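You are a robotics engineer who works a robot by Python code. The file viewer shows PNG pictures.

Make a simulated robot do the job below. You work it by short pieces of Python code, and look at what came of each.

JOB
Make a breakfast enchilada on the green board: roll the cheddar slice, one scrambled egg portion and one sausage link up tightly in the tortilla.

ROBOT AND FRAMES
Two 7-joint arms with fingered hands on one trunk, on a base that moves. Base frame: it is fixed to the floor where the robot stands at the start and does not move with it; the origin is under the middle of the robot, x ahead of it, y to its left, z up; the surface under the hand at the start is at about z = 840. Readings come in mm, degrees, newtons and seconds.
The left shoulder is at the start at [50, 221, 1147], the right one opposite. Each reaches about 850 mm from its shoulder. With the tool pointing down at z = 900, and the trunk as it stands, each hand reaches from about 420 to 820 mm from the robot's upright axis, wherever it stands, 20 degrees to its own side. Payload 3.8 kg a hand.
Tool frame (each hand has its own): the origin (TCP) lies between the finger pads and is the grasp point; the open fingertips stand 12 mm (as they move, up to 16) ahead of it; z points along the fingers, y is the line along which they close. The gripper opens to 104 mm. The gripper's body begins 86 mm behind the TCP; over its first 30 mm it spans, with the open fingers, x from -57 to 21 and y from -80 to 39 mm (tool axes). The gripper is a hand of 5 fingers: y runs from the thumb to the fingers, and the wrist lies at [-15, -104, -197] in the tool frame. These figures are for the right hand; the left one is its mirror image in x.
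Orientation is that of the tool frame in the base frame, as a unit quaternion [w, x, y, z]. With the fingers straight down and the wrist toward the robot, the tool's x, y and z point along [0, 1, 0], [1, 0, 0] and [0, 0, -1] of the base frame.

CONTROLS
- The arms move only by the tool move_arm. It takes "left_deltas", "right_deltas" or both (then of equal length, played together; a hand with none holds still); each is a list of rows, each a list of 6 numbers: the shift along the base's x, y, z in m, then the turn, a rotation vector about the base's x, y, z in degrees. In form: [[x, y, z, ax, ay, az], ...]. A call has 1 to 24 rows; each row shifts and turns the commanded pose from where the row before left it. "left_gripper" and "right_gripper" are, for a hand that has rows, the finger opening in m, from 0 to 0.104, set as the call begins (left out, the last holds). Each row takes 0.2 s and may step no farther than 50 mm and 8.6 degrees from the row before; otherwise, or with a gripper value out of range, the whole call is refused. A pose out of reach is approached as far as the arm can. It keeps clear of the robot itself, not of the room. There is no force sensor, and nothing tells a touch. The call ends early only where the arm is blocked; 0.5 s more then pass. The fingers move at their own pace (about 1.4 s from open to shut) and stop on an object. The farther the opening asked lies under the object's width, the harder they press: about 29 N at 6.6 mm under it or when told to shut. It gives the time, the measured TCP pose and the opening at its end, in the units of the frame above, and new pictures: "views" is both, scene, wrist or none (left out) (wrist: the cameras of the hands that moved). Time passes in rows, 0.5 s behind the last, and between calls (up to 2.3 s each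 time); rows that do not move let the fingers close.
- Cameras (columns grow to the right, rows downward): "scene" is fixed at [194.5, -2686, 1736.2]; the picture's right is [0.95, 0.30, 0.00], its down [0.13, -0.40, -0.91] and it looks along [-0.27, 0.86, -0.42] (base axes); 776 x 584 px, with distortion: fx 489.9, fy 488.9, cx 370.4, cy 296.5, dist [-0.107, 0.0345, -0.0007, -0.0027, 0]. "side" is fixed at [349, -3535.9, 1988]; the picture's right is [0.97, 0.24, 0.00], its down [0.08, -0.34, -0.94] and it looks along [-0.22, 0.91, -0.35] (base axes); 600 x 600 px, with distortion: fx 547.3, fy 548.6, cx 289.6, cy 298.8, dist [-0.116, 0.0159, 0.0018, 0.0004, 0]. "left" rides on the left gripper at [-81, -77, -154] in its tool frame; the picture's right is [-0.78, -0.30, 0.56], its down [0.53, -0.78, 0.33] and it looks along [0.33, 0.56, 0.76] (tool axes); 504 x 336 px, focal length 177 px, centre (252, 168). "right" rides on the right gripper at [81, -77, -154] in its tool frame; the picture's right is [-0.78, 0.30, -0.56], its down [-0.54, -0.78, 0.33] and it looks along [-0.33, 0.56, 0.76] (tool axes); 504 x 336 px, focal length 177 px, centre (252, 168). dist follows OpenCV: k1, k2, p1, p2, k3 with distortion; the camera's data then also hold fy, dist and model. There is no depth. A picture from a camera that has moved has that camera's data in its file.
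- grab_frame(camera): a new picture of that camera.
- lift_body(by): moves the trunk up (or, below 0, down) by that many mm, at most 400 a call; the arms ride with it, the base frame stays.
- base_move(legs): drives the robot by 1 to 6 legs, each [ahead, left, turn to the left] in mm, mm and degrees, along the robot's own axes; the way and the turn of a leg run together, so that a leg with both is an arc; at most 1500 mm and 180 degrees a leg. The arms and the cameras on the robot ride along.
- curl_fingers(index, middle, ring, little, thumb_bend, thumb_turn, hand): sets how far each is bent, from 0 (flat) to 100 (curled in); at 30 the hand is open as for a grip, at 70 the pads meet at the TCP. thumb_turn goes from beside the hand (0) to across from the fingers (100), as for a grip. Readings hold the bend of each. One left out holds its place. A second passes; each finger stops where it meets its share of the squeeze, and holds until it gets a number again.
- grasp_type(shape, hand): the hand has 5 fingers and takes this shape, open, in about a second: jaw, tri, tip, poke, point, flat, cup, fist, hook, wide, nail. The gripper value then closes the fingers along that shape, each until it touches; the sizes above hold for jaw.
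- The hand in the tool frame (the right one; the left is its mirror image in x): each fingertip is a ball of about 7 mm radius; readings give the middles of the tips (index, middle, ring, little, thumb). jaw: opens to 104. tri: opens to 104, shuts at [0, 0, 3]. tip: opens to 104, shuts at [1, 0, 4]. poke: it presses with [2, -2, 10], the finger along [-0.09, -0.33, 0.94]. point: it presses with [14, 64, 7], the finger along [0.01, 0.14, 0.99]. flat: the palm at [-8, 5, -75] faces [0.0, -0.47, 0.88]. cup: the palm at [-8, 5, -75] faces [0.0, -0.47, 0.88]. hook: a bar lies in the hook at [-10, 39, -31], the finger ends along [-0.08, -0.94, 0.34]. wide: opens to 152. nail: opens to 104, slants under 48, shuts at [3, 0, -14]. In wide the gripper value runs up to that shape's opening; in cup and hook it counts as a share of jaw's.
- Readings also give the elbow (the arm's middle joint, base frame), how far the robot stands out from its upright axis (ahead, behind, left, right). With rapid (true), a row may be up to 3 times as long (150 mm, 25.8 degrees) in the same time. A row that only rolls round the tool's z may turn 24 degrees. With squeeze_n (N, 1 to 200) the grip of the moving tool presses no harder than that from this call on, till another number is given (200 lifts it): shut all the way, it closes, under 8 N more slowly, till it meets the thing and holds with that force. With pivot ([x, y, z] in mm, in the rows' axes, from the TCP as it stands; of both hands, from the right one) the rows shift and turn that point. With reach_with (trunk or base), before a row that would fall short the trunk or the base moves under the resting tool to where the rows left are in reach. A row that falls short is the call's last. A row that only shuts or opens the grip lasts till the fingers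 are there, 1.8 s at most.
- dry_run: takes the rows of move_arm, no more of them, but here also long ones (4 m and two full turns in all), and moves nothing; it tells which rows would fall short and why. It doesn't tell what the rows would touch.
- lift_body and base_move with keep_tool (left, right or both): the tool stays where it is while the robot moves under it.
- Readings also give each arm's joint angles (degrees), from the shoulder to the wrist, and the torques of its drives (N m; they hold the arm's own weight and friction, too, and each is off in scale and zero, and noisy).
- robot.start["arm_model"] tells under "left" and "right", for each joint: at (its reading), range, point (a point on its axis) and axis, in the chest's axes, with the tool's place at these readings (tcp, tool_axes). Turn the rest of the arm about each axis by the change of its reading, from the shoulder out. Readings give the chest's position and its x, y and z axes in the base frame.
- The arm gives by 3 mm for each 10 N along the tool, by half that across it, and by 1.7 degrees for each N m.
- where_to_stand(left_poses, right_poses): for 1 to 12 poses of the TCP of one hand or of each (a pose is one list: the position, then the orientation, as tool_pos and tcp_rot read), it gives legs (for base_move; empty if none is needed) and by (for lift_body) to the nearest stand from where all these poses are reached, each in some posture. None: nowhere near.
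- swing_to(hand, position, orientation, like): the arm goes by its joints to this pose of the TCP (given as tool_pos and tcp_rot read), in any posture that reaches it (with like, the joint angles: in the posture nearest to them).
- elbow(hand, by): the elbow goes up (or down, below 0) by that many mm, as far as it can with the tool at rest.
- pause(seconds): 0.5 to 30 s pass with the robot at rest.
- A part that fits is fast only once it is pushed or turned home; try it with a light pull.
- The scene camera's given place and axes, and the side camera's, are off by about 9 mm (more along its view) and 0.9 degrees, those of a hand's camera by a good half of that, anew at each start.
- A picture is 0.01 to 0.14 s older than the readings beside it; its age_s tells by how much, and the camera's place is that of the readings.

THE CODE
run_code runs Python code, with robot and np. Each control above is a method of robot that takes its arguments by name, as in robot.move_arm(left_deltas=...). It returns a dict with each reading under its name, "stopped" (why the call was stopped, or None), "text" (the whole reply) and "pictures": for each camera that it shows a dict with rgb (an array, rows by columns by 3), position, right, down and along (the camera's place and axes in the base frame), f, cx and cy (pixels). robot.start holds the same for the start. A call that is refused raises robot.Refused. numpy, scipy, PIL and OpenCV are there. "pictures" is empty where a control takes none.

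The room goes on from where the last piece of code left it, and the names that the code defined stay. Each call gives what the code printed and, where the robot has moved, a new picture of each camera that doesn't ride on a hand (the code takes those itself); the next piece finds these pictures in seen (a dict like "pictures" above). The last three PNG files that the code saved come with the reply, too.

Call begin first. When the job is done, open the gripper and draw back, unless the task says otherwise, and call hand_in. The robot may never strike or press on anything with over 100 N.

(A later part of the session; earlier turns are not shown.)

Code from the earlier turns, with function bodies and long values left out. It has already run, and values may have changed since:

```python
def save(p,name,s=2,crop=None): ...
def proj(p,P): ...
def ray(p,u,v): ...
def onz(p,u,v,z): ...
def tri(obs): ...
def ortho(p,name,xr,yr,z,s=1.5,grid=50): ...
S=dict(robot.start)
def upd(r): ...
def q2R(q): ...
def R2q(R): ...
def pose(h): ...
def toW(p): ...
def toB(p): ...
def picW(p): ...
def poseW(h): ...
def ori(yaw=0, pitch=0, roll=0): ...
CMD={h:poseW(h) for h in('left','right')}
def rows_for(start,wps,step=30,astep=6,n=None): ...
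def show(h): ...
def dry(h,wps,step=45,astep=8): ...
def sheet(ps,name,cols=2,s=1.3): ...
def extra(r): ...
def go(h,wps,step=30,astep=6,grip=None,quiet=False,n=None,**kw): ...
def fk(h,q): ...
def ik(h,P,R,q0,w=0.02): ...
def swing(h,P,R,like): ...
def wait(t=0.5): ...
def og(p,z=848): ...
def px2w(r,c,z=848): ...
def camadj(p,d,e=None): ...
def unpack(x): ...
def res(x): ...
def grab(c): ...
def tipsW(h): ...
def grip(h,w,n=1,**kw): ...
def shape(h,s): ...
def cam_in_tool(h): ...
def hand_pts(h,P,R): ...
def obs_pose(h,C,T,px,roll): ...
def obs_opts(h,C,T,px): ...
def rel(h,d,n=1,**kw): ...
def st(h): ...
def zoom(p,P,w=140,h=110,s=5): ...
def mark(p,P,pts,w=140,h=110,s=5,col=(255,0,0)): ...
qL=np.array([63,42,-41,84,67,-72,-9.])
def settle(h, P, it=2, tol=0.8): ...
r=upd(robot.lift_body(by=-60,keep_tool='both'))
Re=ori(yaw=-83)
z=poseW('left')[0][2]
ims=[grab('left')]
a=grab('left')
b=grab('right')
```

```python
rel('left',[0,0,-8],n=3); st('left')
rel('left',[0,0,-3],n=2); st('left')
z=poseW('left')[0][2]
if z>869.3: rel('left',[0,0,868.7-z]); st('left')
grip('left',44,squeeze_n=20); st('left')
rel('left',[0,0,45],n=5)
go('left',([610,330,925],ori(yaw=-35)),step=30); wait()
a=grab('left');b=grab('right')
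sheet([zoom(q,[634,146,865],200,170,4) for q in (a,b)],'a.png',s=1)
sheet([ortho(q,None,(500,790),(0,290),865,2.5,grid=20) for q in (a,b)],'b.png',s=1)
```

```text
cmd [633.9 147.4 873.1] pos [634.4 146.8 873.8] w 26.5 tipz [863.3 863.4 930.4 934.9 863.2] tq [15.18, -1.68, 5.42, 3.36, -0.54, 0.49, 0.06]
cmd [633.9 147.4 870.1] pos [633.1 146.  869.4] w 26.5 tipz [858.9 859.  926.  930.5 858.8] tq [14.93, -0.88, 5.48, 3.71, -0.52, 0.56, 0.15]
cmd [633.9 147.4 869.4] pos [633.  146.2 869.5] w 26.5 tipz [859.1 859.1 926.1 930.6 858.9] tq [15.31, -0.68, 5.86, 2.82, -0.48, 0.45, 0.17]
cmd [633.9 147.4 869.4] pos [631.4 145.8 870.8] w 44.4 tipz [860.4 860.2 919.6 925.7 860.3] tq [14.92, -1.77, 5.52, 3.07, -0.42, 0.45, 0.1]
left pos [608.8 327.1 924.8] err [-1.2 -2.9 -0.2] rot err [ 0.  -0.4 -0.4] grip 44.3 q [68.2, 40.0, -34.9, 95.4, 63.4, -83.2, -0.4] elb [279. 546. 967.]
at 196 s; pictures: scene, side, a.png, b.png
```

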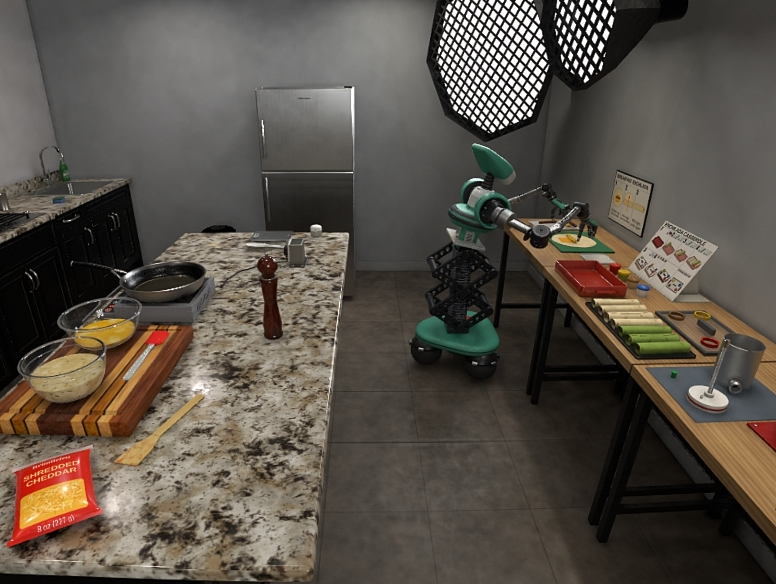

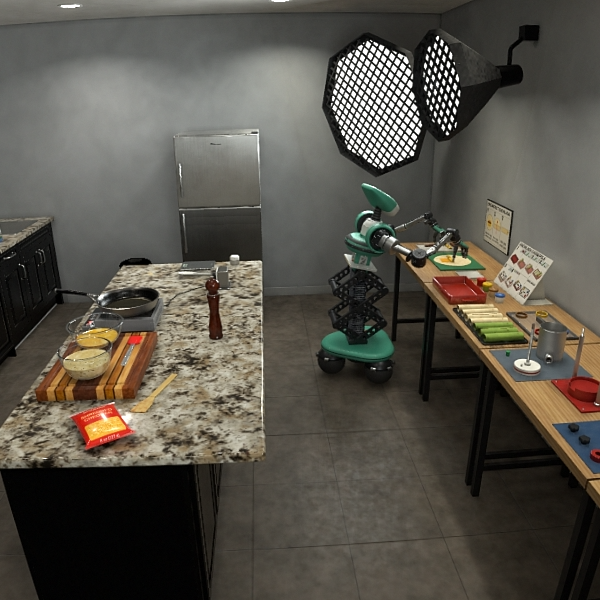

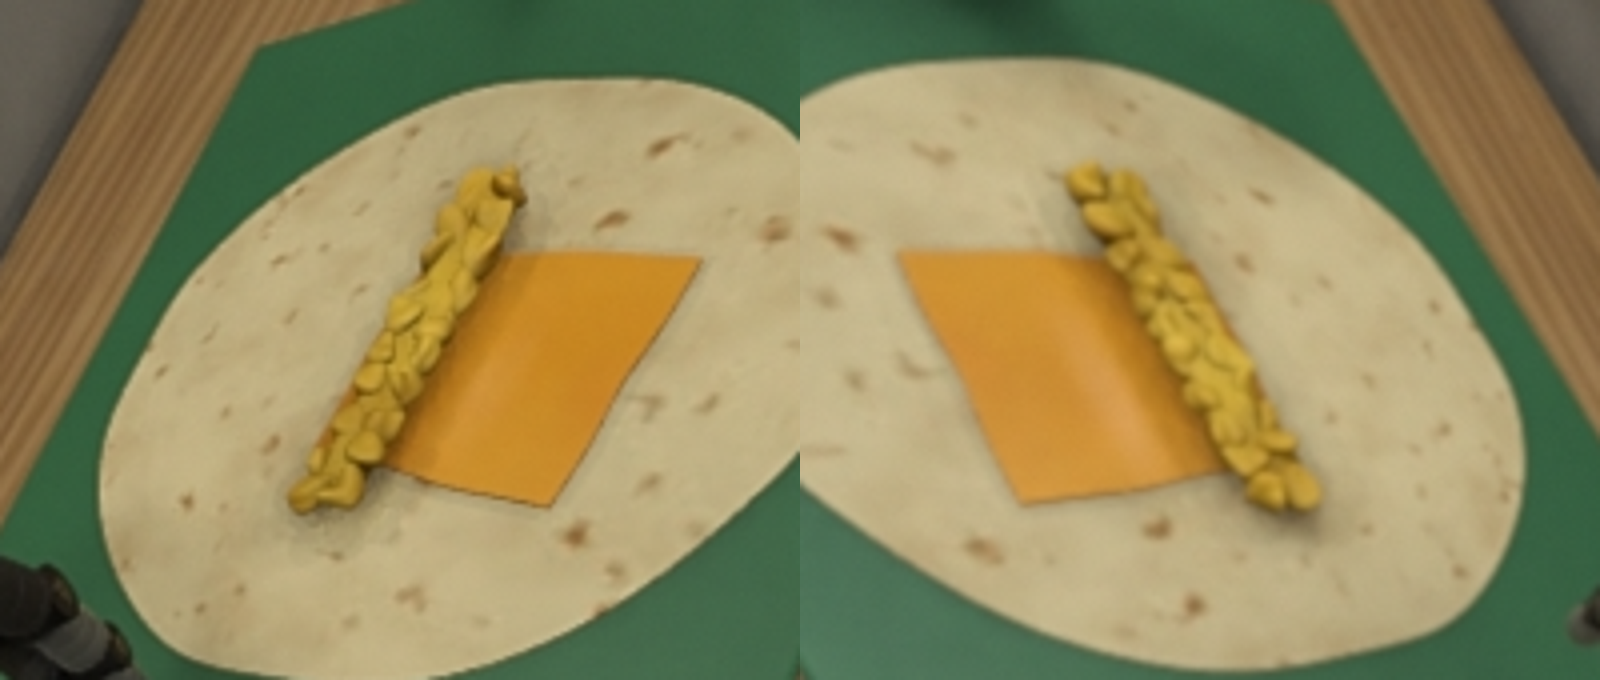

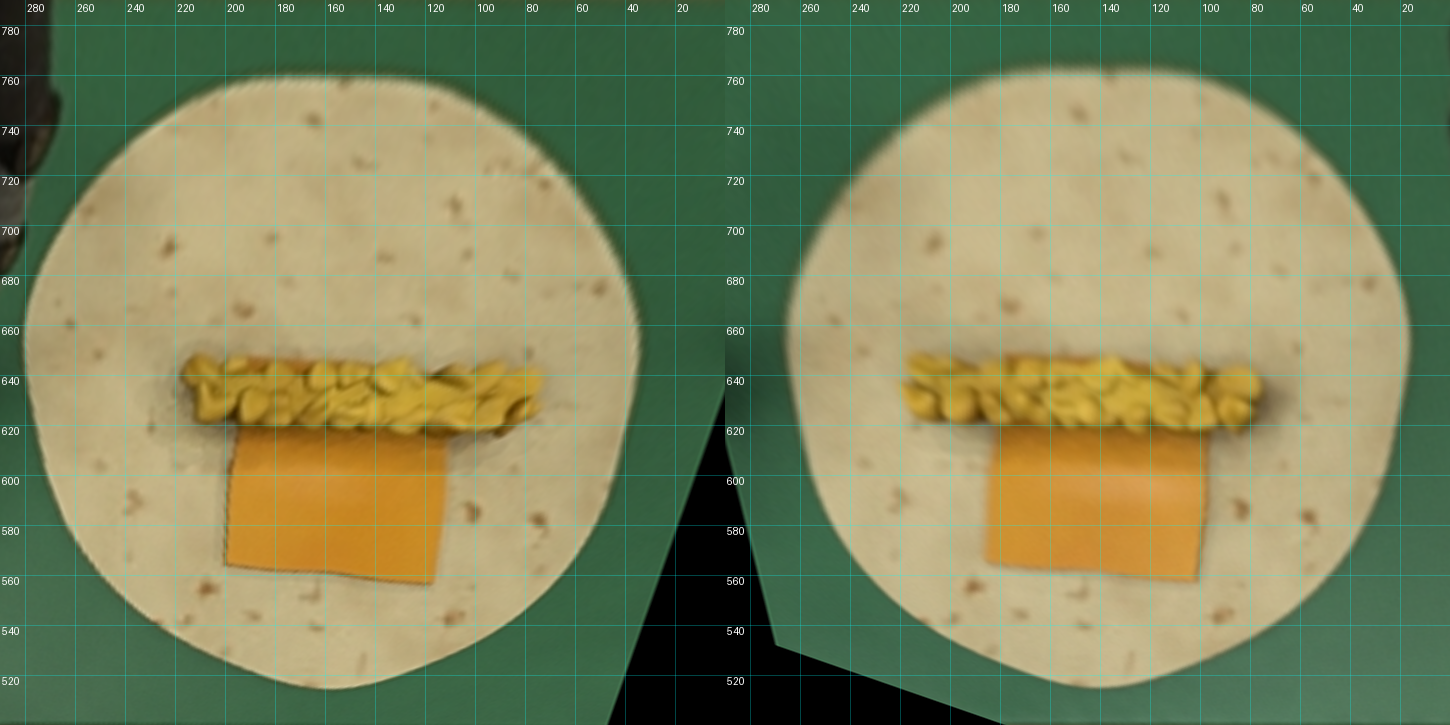

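```python
Rs=ori(yaw=-78.4)
dry('left',[([628,545,900],Rs),([628,545,857],Rs)])
q,e=ik('left',np.array([628,545,900.]),Rs,qL);print(q,e)
```

```text
every row is in reach
left fingertips at the last pose, as now bent (base frame): [[444.0, 676.0, 853.0], [459.0, 684.0, 853.0], [456.0, 724.0, 912.0], [465.0, 731.0, 919.0], [423.0, 733.0, 854.0]]
[  92.3654731    35.16074951  -35.2164286    24.92204092   79.21627062
 -102.93759358  -89.86019251] 0.1090929842627328
at 196 s; pictures: scene, side
```

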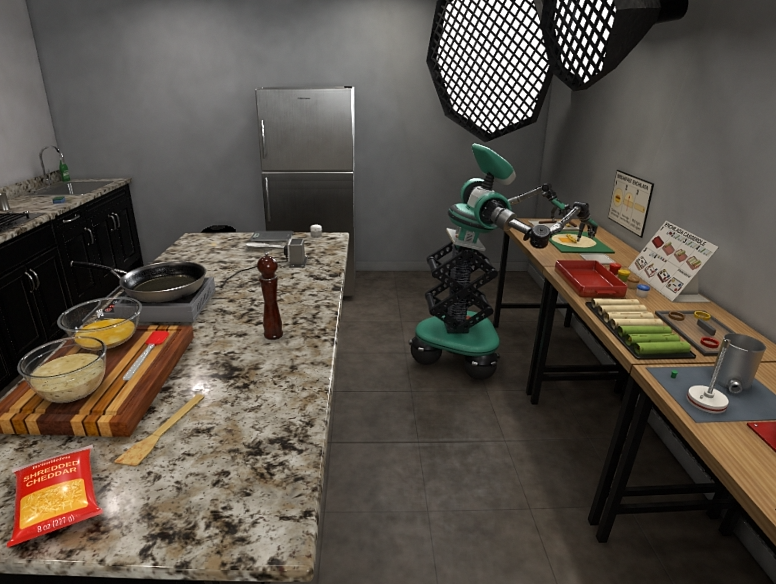

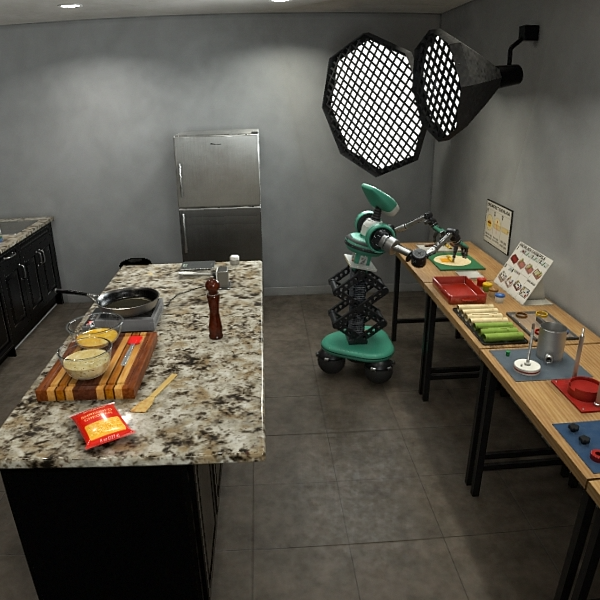

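```python
go('left',([610,500,915],ori(yaw=-70)),step=35,astep=7,grip=38)
go('left',([628,545,900],Rs),step=15,astep=4)
go('left',([628,545,878],Rs),step=8); settle('left',[628,545,878]); wait(); st('left')
a=grab('left')
sheet([mark(a,[628,545,855],list(a['tips'])+[[628,545,852]],200,180,4),ortho(a,None,(490,840),(370,630),852,2,grid=20)],'a.png',s=1)
```

```text
left pos [607.9 496.5 913.6] err [-2.1 -3.5 -1.4] rot err [-0.3 -0.  -0.6] grip 37.3 q [75.8, 43.9, -28.8, 59.9, 85.7, -98.5, -63.6] elb [ 278.  563. 1005.]
left pos [628.5 543.5 898.8] err [ 0.5 -1.5 -1.2] rot err [ 0.   0.  -0.4] grip 37.3 q [92.0, 35.2, -34.9, 25.6, 79.1, -103.3, -89.8] elb [ 318.  526. 1056.]
left pos [626.9 544.7 879.4] err [-1.1 -0.3  1.4] rot err [ 0.2 -0.  -0.4] grip 37.3 q [89.7, 35.3, -34.4, 25.9, 79.2, -101.7, -90.7] elb [ 322.  523. 1048.]
cmd [628.2 546.8 877.4] pos [628.  546.5 878.5] w 37.3 tipz [867.4 867.6 928.1 933.3 868.6] tq [15.74, 1.88, 2.35, 3.84, 0.95, -0.03, 0.1]
at 201 s; pictures: scene, side, a.png
```

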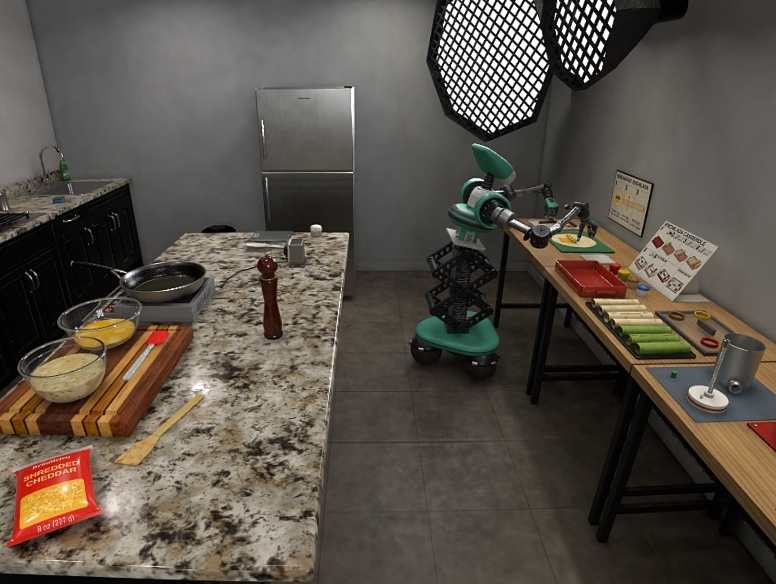

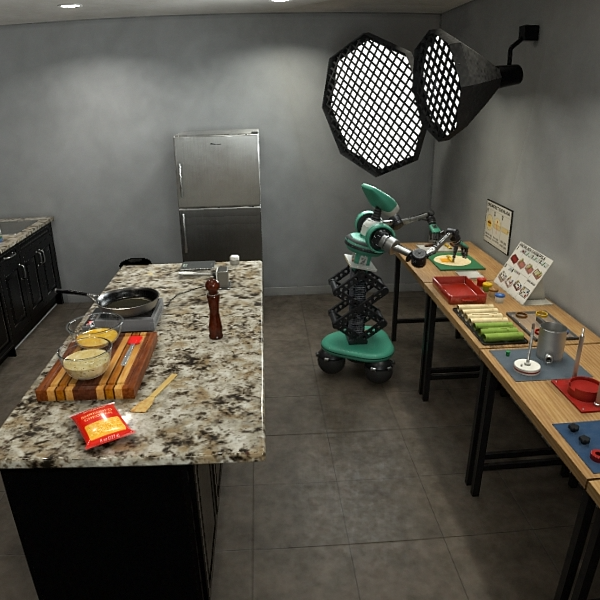

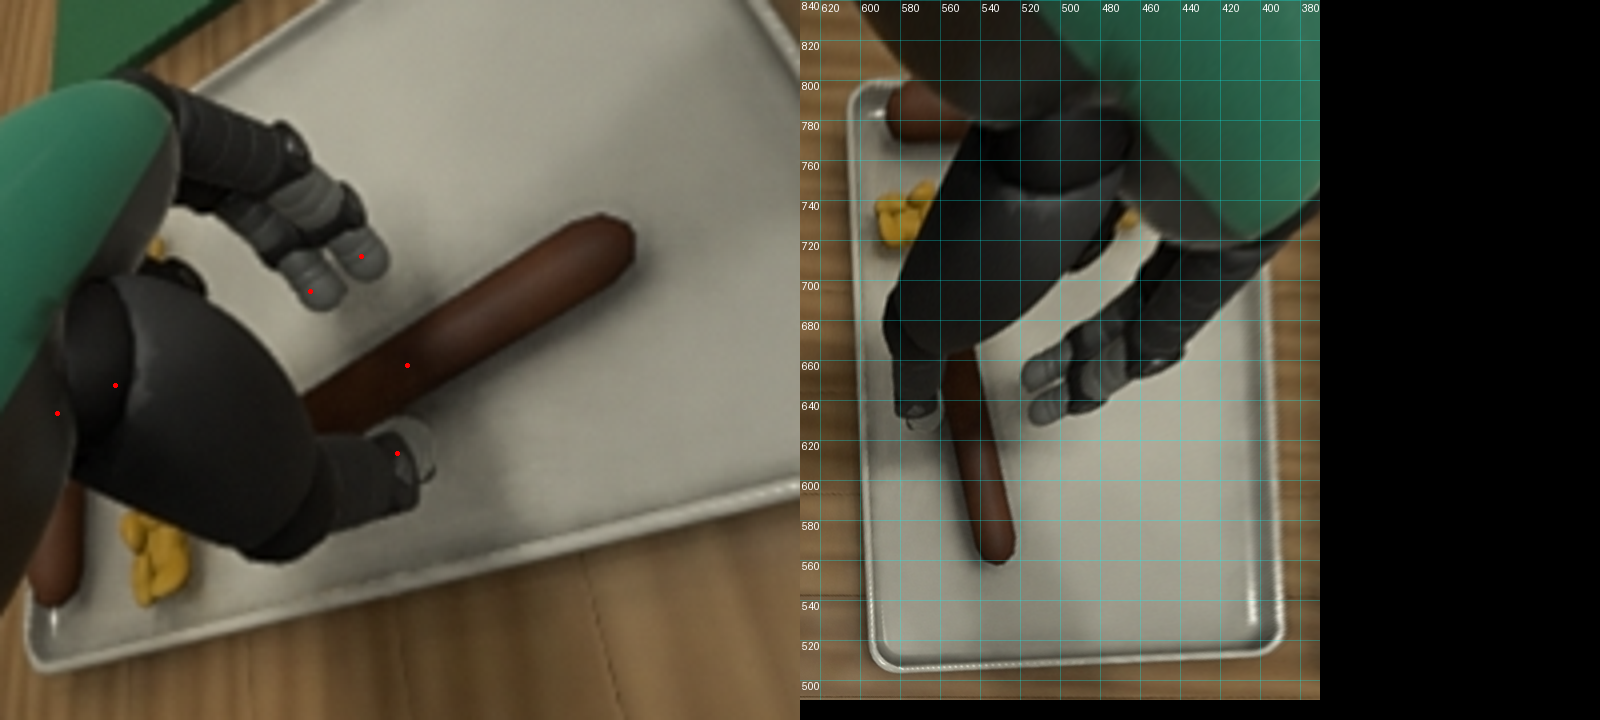

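```python
rel('left',[0,-1,-13],n=3); st('left')
rel('left',[0,0,-6],n=3); st('left')
z=poseW('left')[0][2]
rel('left',[0,0,856.3-z]); st('left')
ims=[grab('left')]
grip('left',0,squeeze_n=5); wait(1); st('left'); ims.append(grab('left'))
rel('left',[0,0,20],n=5); st('left'); ims.append(grab('left'))
sheet([mark(q,q['tool'][0],q['tips'],180,160,3.3) for q in ims],'a.png',s=1,cols=3)
```

```text
cmd [628.2 545.8 864.4] pos [629.7 545.3 864.1] w 37.3 tipz [853.  853.6 913.7 918.9 854.2] tq [16.17, 2.27, 2.55, 4.01, 1.02, -0.14, 0.15]
cmd [628.2 545.8 858.4] pos [629.8 544.5 856.9] w 37.3 tipz [845.8 845.9 906.5 911.7 847. ] tq [16.19, 2.27, 2.0, 3.75, 0.92, 0.02, 0.12]
cmd [628.2 545.8 857.8] pos [629.6 544.4 857. ] w 37.3 tipz [845.8 846.  906.6 911.8 847.2] tq [15.74, 2.94, 2.33, 4.42, 0.99, -0.09, 0.12]
cmd [628.2 545.8 857.8] pos [629.5 544.2 856.6] w 16.7 tipz [845.7 845.5 912.9 918.6 846.9] tq [15.7, 2.18, 2.37, 4.16, 0.98, -0.06, 0.11]
cmd [628.2 545.8 877.8] pos [627.5 543.2 877.8] w 16.7 tipz [866.9 866.7 934.  940.1 868.1] tq [15.15, 2.94, 2.49, 3.86, 0.98, -0.11, 0.15]
at 208 s; pictures: scene, side, a.png
```

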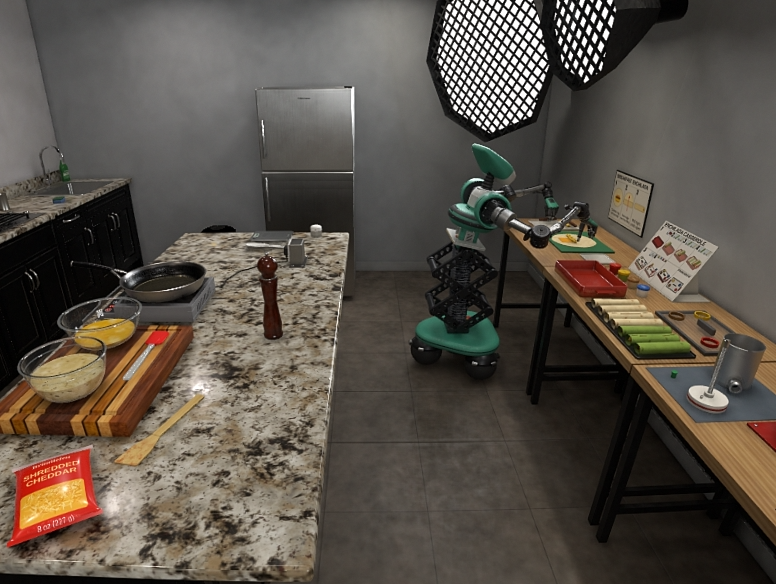

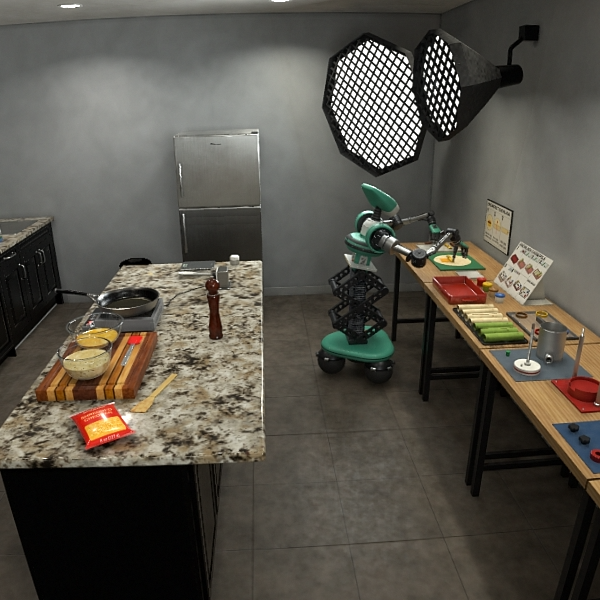

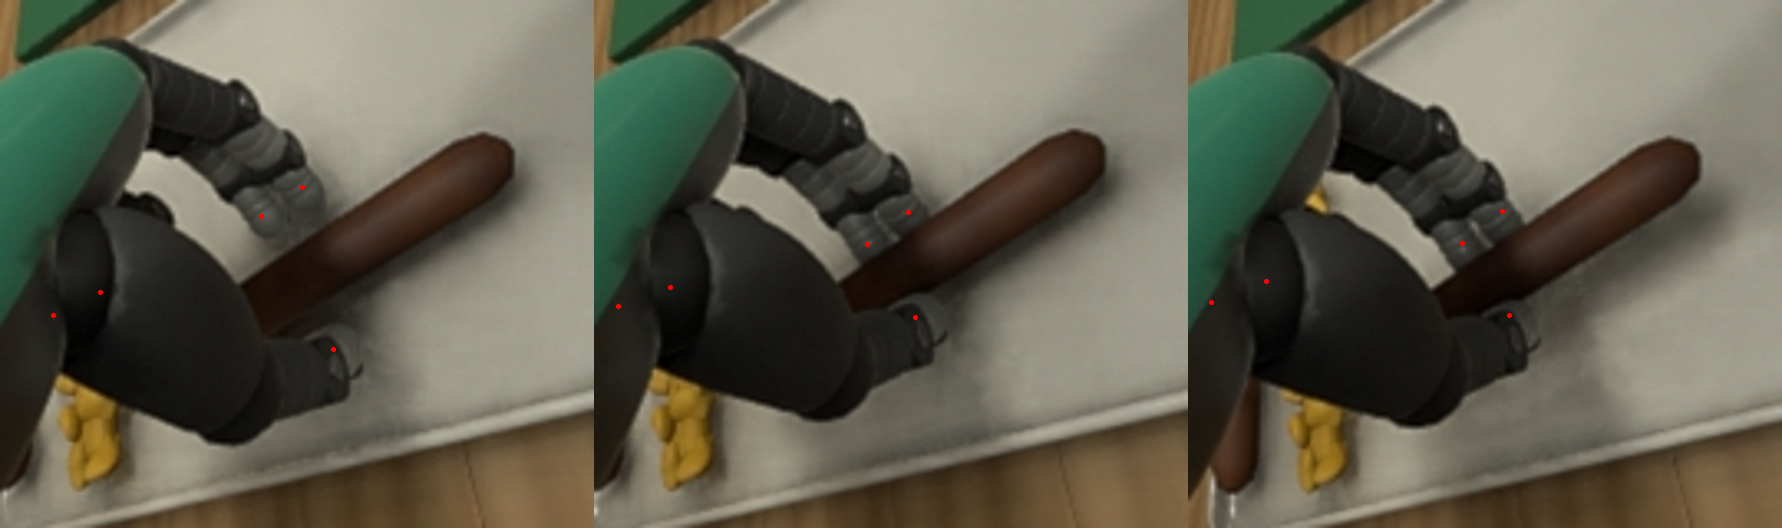

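```python
rel('left',[-10,-10,35],n=4)
go('left',([610,330,915],ori(yaw=-35)),step=15,astep=4)
go('left',([590,146,910],ori(yaw=0)),step=15,astep=4)
go('left',([590,146,882],ori(yaw=0)),step=7); settle('left',[590,146,882]); st('left')
a=grab('left');b=grab('right')
sheet([mark(q,poseW('left')[0]-[0,0,10],a['tips'],200,170,4) for q in (a,b)],'a.png',s=1)
sheet([ortho(q,None,(500,790),(0,290),877,2.5,grid=20) for q in (a,b)],'b.png',s=1)
```

```text
left pos [611.1 327.5 917.4] err [ 1.1 -2.5  2.4] rot err [-0.3 -0.3 -0.4] grip 16.7 q [68.0, 40.5, -35.7, 95.0, 63.6, -81.8, -0.8] elb [275. 546. 970.]
left pos [591.4 146.1 908.6] err [ 1.4  0.1 -1.4] rot err [ 0.   0.  -0.1] grip 16.6 q [75.0, 13.8, -53.2, 94.7, 28.7, -98.8, 53.4] elb [336. 417. 963.]
left pos [587.7 144.6 882.2] err [-2.3 -1.4  0.2] rot err [ 0.   0.  -0.1] grip 16.6 q [72.2, 14.6, -54.5, 95.4, 26.9, -96.5, 54.3] elb [328. 419. 948.]
cmd [591.  146.9 881.4] pos [590.9 146.  882.7] w 16.7 tipz [871.5 872.1 938.9 945.1 872.7] tq [14.7, -1.65, 5.9, 2.9, -0.43, 0.43, 0.08]
at 217 s; pictures: scene, side, a.png, b.png
```

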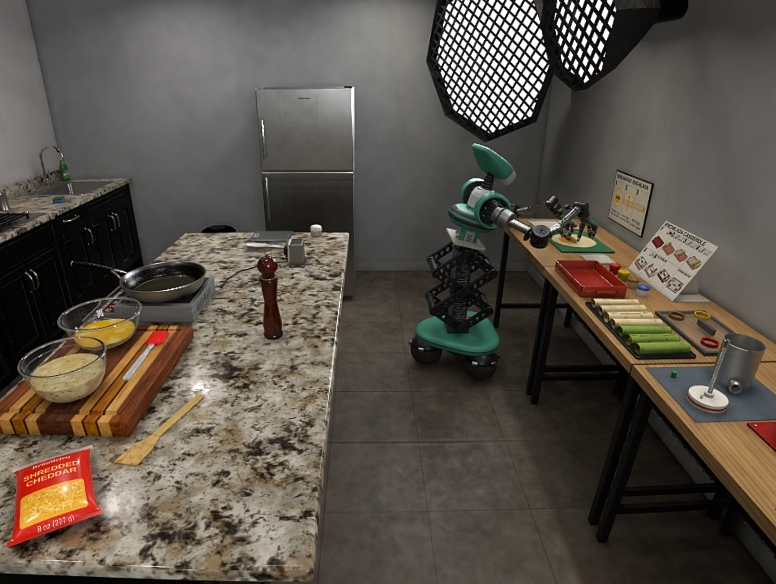

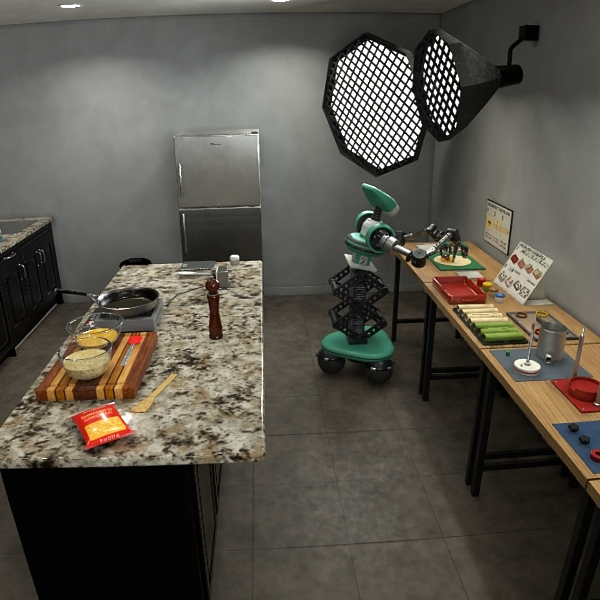

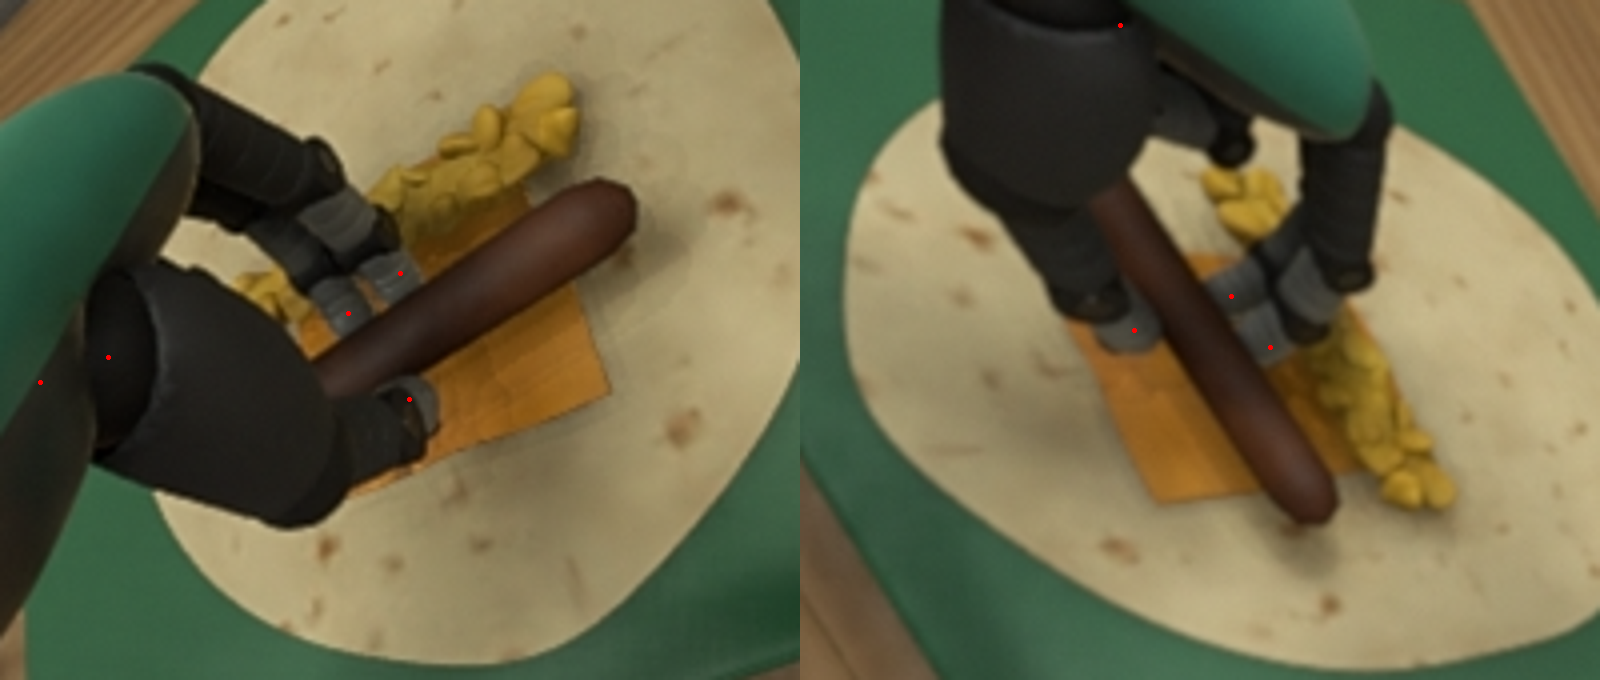

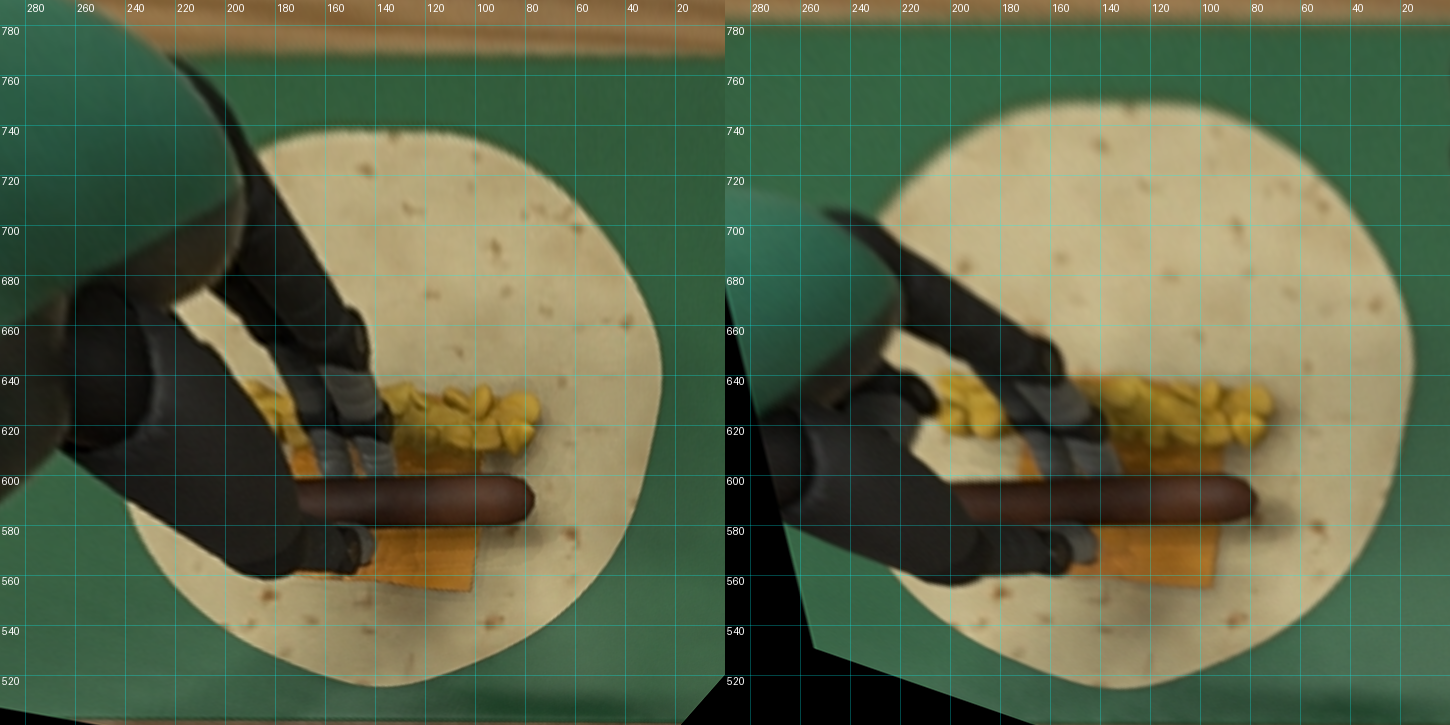

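```python
rel('left',[-5,0,-8],n=3); st('left')
rel('left',[0,0,-4],n=2); st('left')
z=poseW('left')[0][2]
if z>869.3: rel('left',[0,0,868.7-z]); st('left')
ims=[grab('right')]
grip('left',27,squeeze_n=20); st('left'); wait(1)
ims+=[grab('right'),grab('left')]
sheet([zoom(q,[600,146,865],180,160,3.3) for q in ims],'a.png',s=1,cols=3)
```

```text
cmd [586.  146.9 873.4] pos [587.4 146.1 873.7] w 16.7 tipz [862.5 863.1 929.9 936.  863.7] tq [13.33, -0.52, 5.93, 2.93, -0.53, 0.42, 0.13]
cmd [586.  146.9 869.4] pos [584.4 145.  869.9] w 16.4 tipz [860.1 859.3 926.1 932.3 859.9] tq [12.6, -1.12, 5.01, 1.89, -0.41, 0.29, 0.16]
cmd [586.  146.9 868.2] pos [586.4 146.8 869.1] w 16.4 tipz [859.3 857.6 925.3 931.4 859.1] tq [13.09, -0.46, 5.79, 2.83, -0.45, 0.43, 0.04]
cmd [586.  146.9 868.2] pos [586.2 147.  869. ] w 25.6 tipz [858.9 858.4 925.2 931.3 858.8] tq [13.78, -1.15, 5.98, 2.61, -0.53, 0.47, 0.1]
at 223 s; pictures: scene, side, a.png
```

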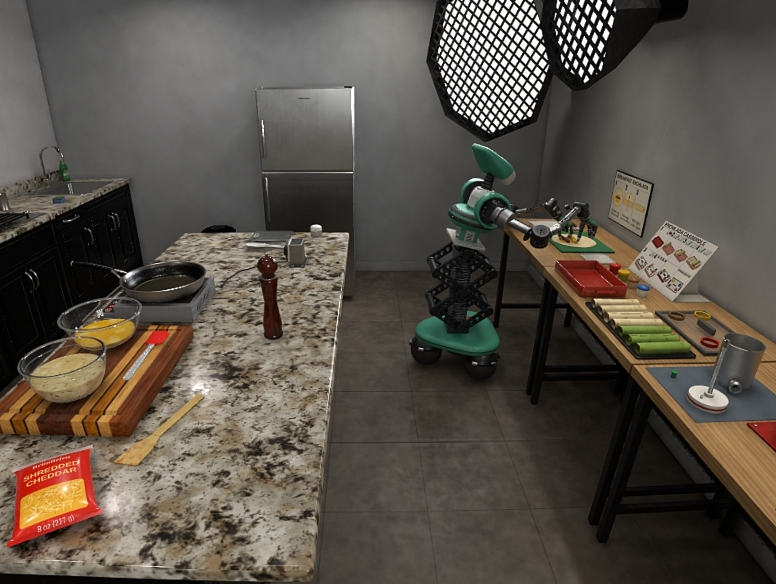

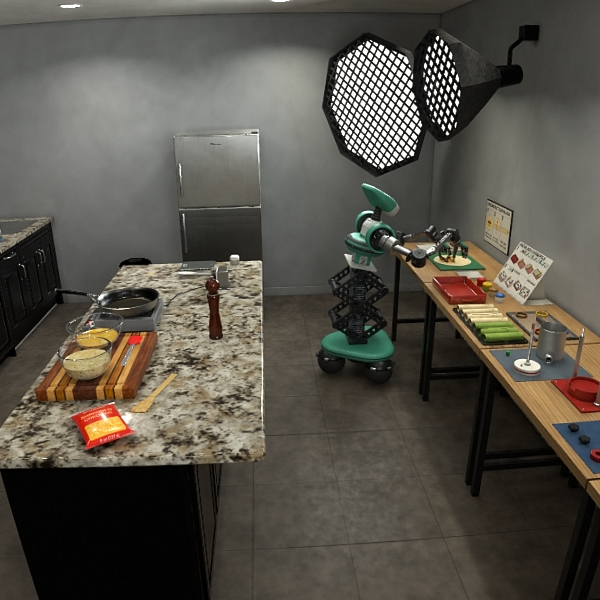

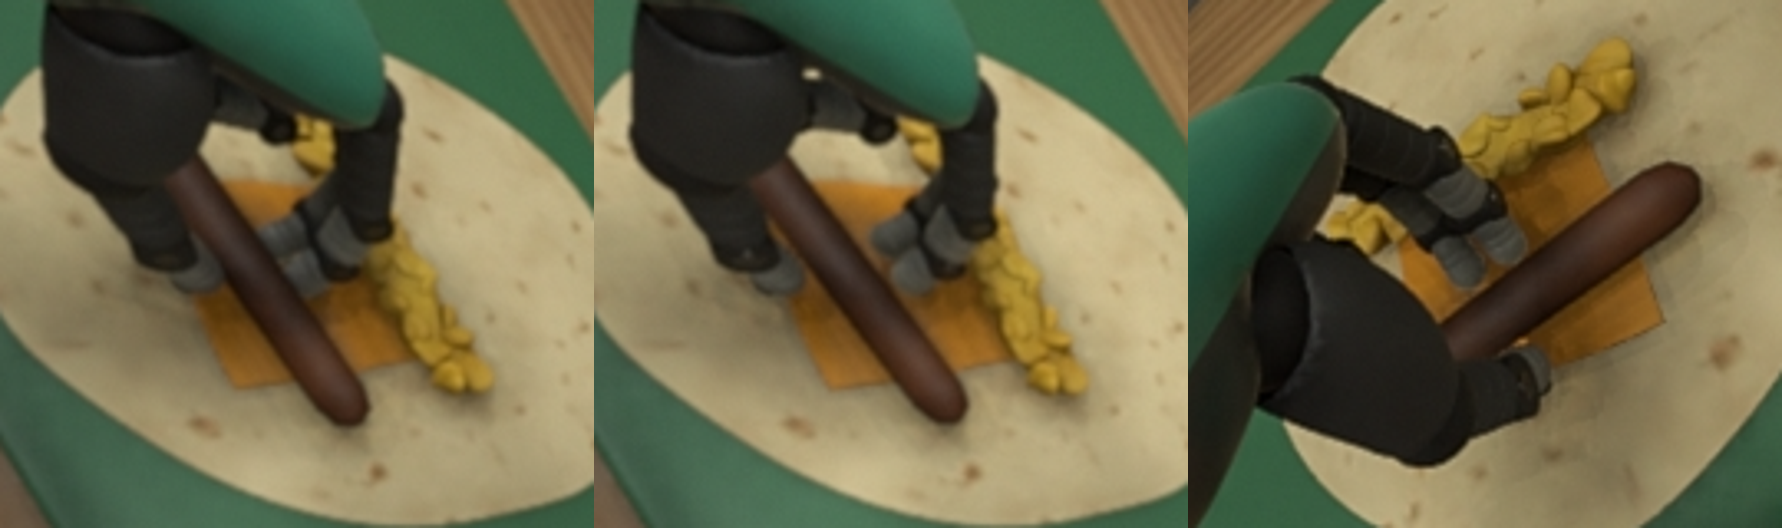

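```python
rel('left',[0,0,35],n=5)
grip('left',70)
def tcp_for(h,i,P,R): return np.array(P,float)-R.apply(np.array(S[h+'_fingertips'][i]))
Rn=ori(pitch=18)
go('left',(tcp_for('left',4,[562,146,895],Rn),Rn),step=15,astep=4)
go('left',(tcp_for('left',4,[562,146,869],Rn),Rn),step=6); print(tipsW('left'))
ims=[grab('right')]
rel('left',[15,0,0],n=6); ims.append(grab('right')); print(tipsW('left')[4])
rel('left',[12,0,0],n=6); ims.append(grab('right')); print(tipsW('left')[4])
sheet([zoom(q,[600,146,865],180,160,3.3) for q in ims],'a.png',s=1,cols=3)
ortho(ims[-1],'b.png',(500,790),(0,290),866,2.5,grid=20)
```

```text
left pos [601.4 144.2 912. ] err [-0.3 -1.7  0.6] rot err [ 0.1 -0.1 -0.2] grip 69.8 q [71.3, 19.0, -59.1, 105.1, 12.8, -90.2, 60.0] elb [322. 444. 942.]
left pos [601.6 143.8 885.4] err [-0.1 -2.1  0. ] rot err [-0.1 -0.1 -0.4] grip 69.8 q [69.2, 20.0, -61.2, 104.7, 11.0, -87.6, 61.9] elb [316. 443. 936.]
[[642.37831233 134.66918744 894.96035936]
 [642.732413   151.16716493 894.8142385 ]
 [577.94940371 168.91238491 935.67447437]
 [574.1656118  179.74287248 941.97950868]
 [561.91964957 144.13787182 868.97964336]]
[578.02186818 143.0084463  868.98305486]
[588.97458212 143.40577642 870.59196705]
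at 231 s; pictures: scene, side, a.png, b.png
```

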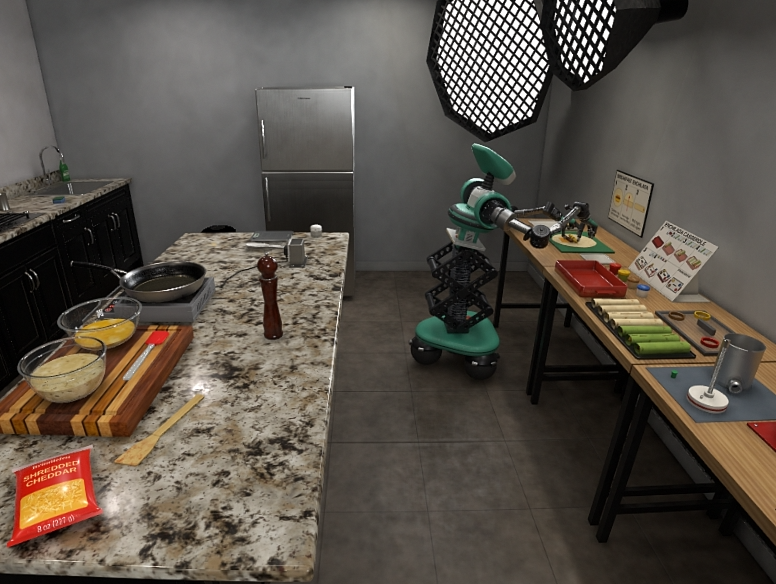

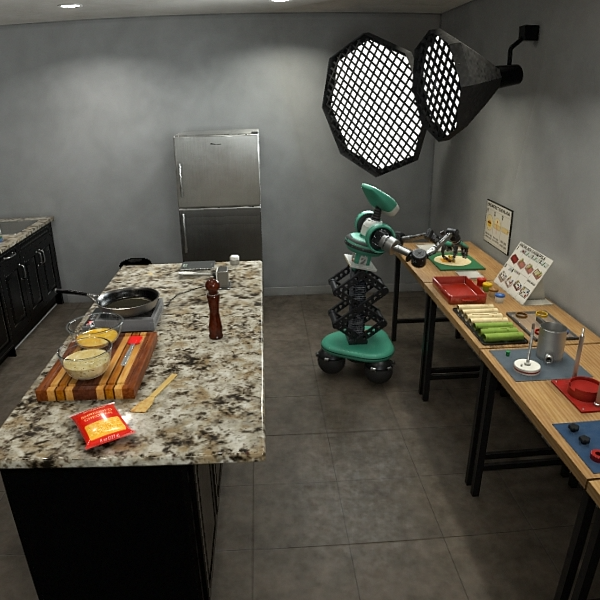

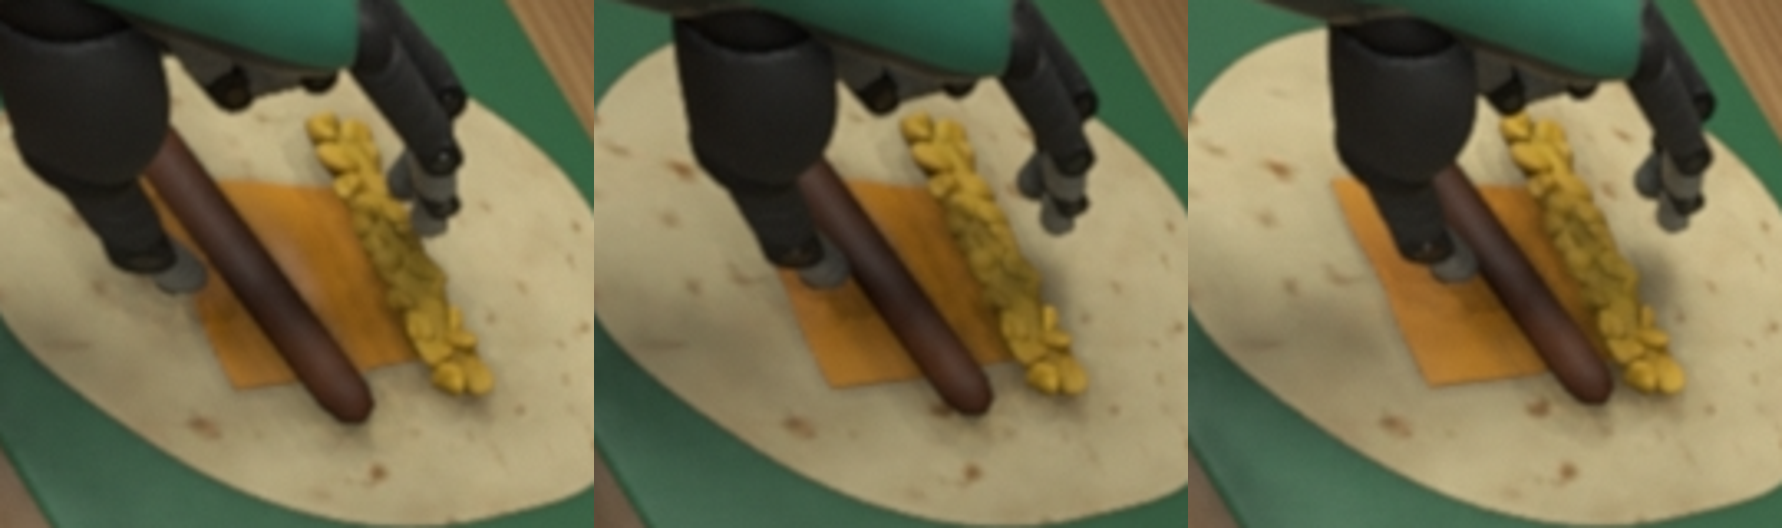

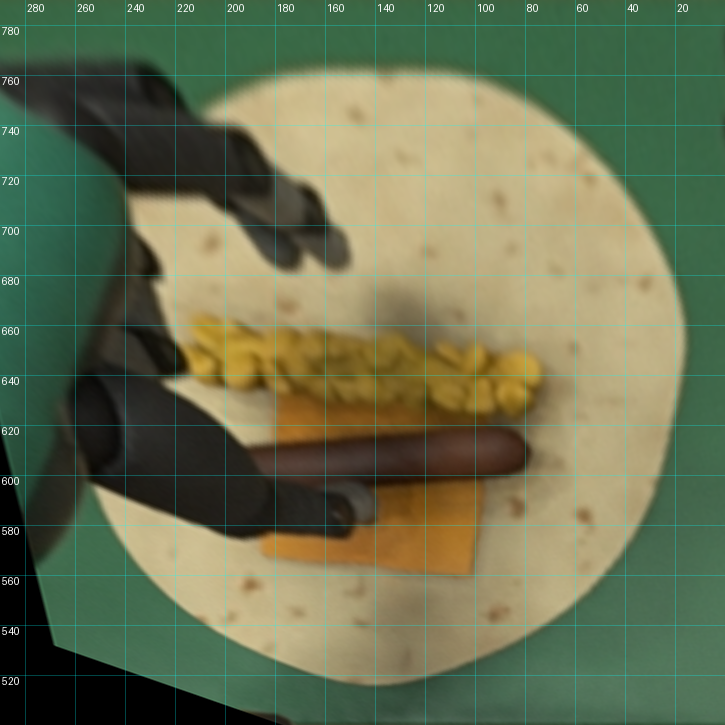

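```python
rel('left',[-4,0,30],n=4)
go('left',([626,150,905],ori()),step=15,astep=4,grip=82)
go('left',([626,150,878],ori()),step=8); rel('left',[0,0,870.3-poseW('left')[0][2]],n=3); st('left')
ims=[grab('right')]
grip('left',60,squeeze_n=3); wait(); st('left'); ims.append(grab('right'))
grip('left',40,squeeze_n=3); wait(); st('left'); ims.append(grab('right'))
sheet([zoom(q,[620,146,865],180,160,3.3) for q in ims],'a.png',s=1,cols=3)
ortho(ims[-1],'b.png',(500,790),(0,290),866,2.5,grid=20)
```

```text
left pos [625.6 148.6 905.5] err [-0.4 -1.4  0.5] rot err [-0.1 -0.2 -0.1] grip 81.6 q [77.4, 12.3, -53.4, 86.4, 29.1, -93.7, 50.3] elb [344. 409. 976.]
left pos [625.7 149.1 877.1] err [-0.3 -0.9 -0.9] rot err [-0.1 -0.2 -0.1] grip 81.6 q [74.7, 12.7, -54.6, 86.2, 27.4, -91.0, 50.9] elb [335. 410. 961.]
cmd [626.  150.  871.2] pos [625.7 149.2 870.2] w 81.6 tipz [859.1 859.3 918.4 925.5 860. ] tq [14.38, -0.65, 5.46, 3.17, -0.5, 0.52, 0.07]
cmd [626.  150.  871.2] pos [625.8 149.3 870.4] w 60.9 tipz [859.1 859.9 918.4 925.3 859.5] tq [14.65, -1.11, 5.63, 3.13, -0.41, 0.44, 0.05]
cmd [626.  150.  871.2] pos [625.7 149.3 870.4] w 45.4 tipz [860.1 859.8 923.  930.1 860.6] tq [14.8, -1.22, 5.2, 3.29, -0.52, 0.49, 0.09]
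at 245 s; pictures: scene, side, a.png, b.png
```

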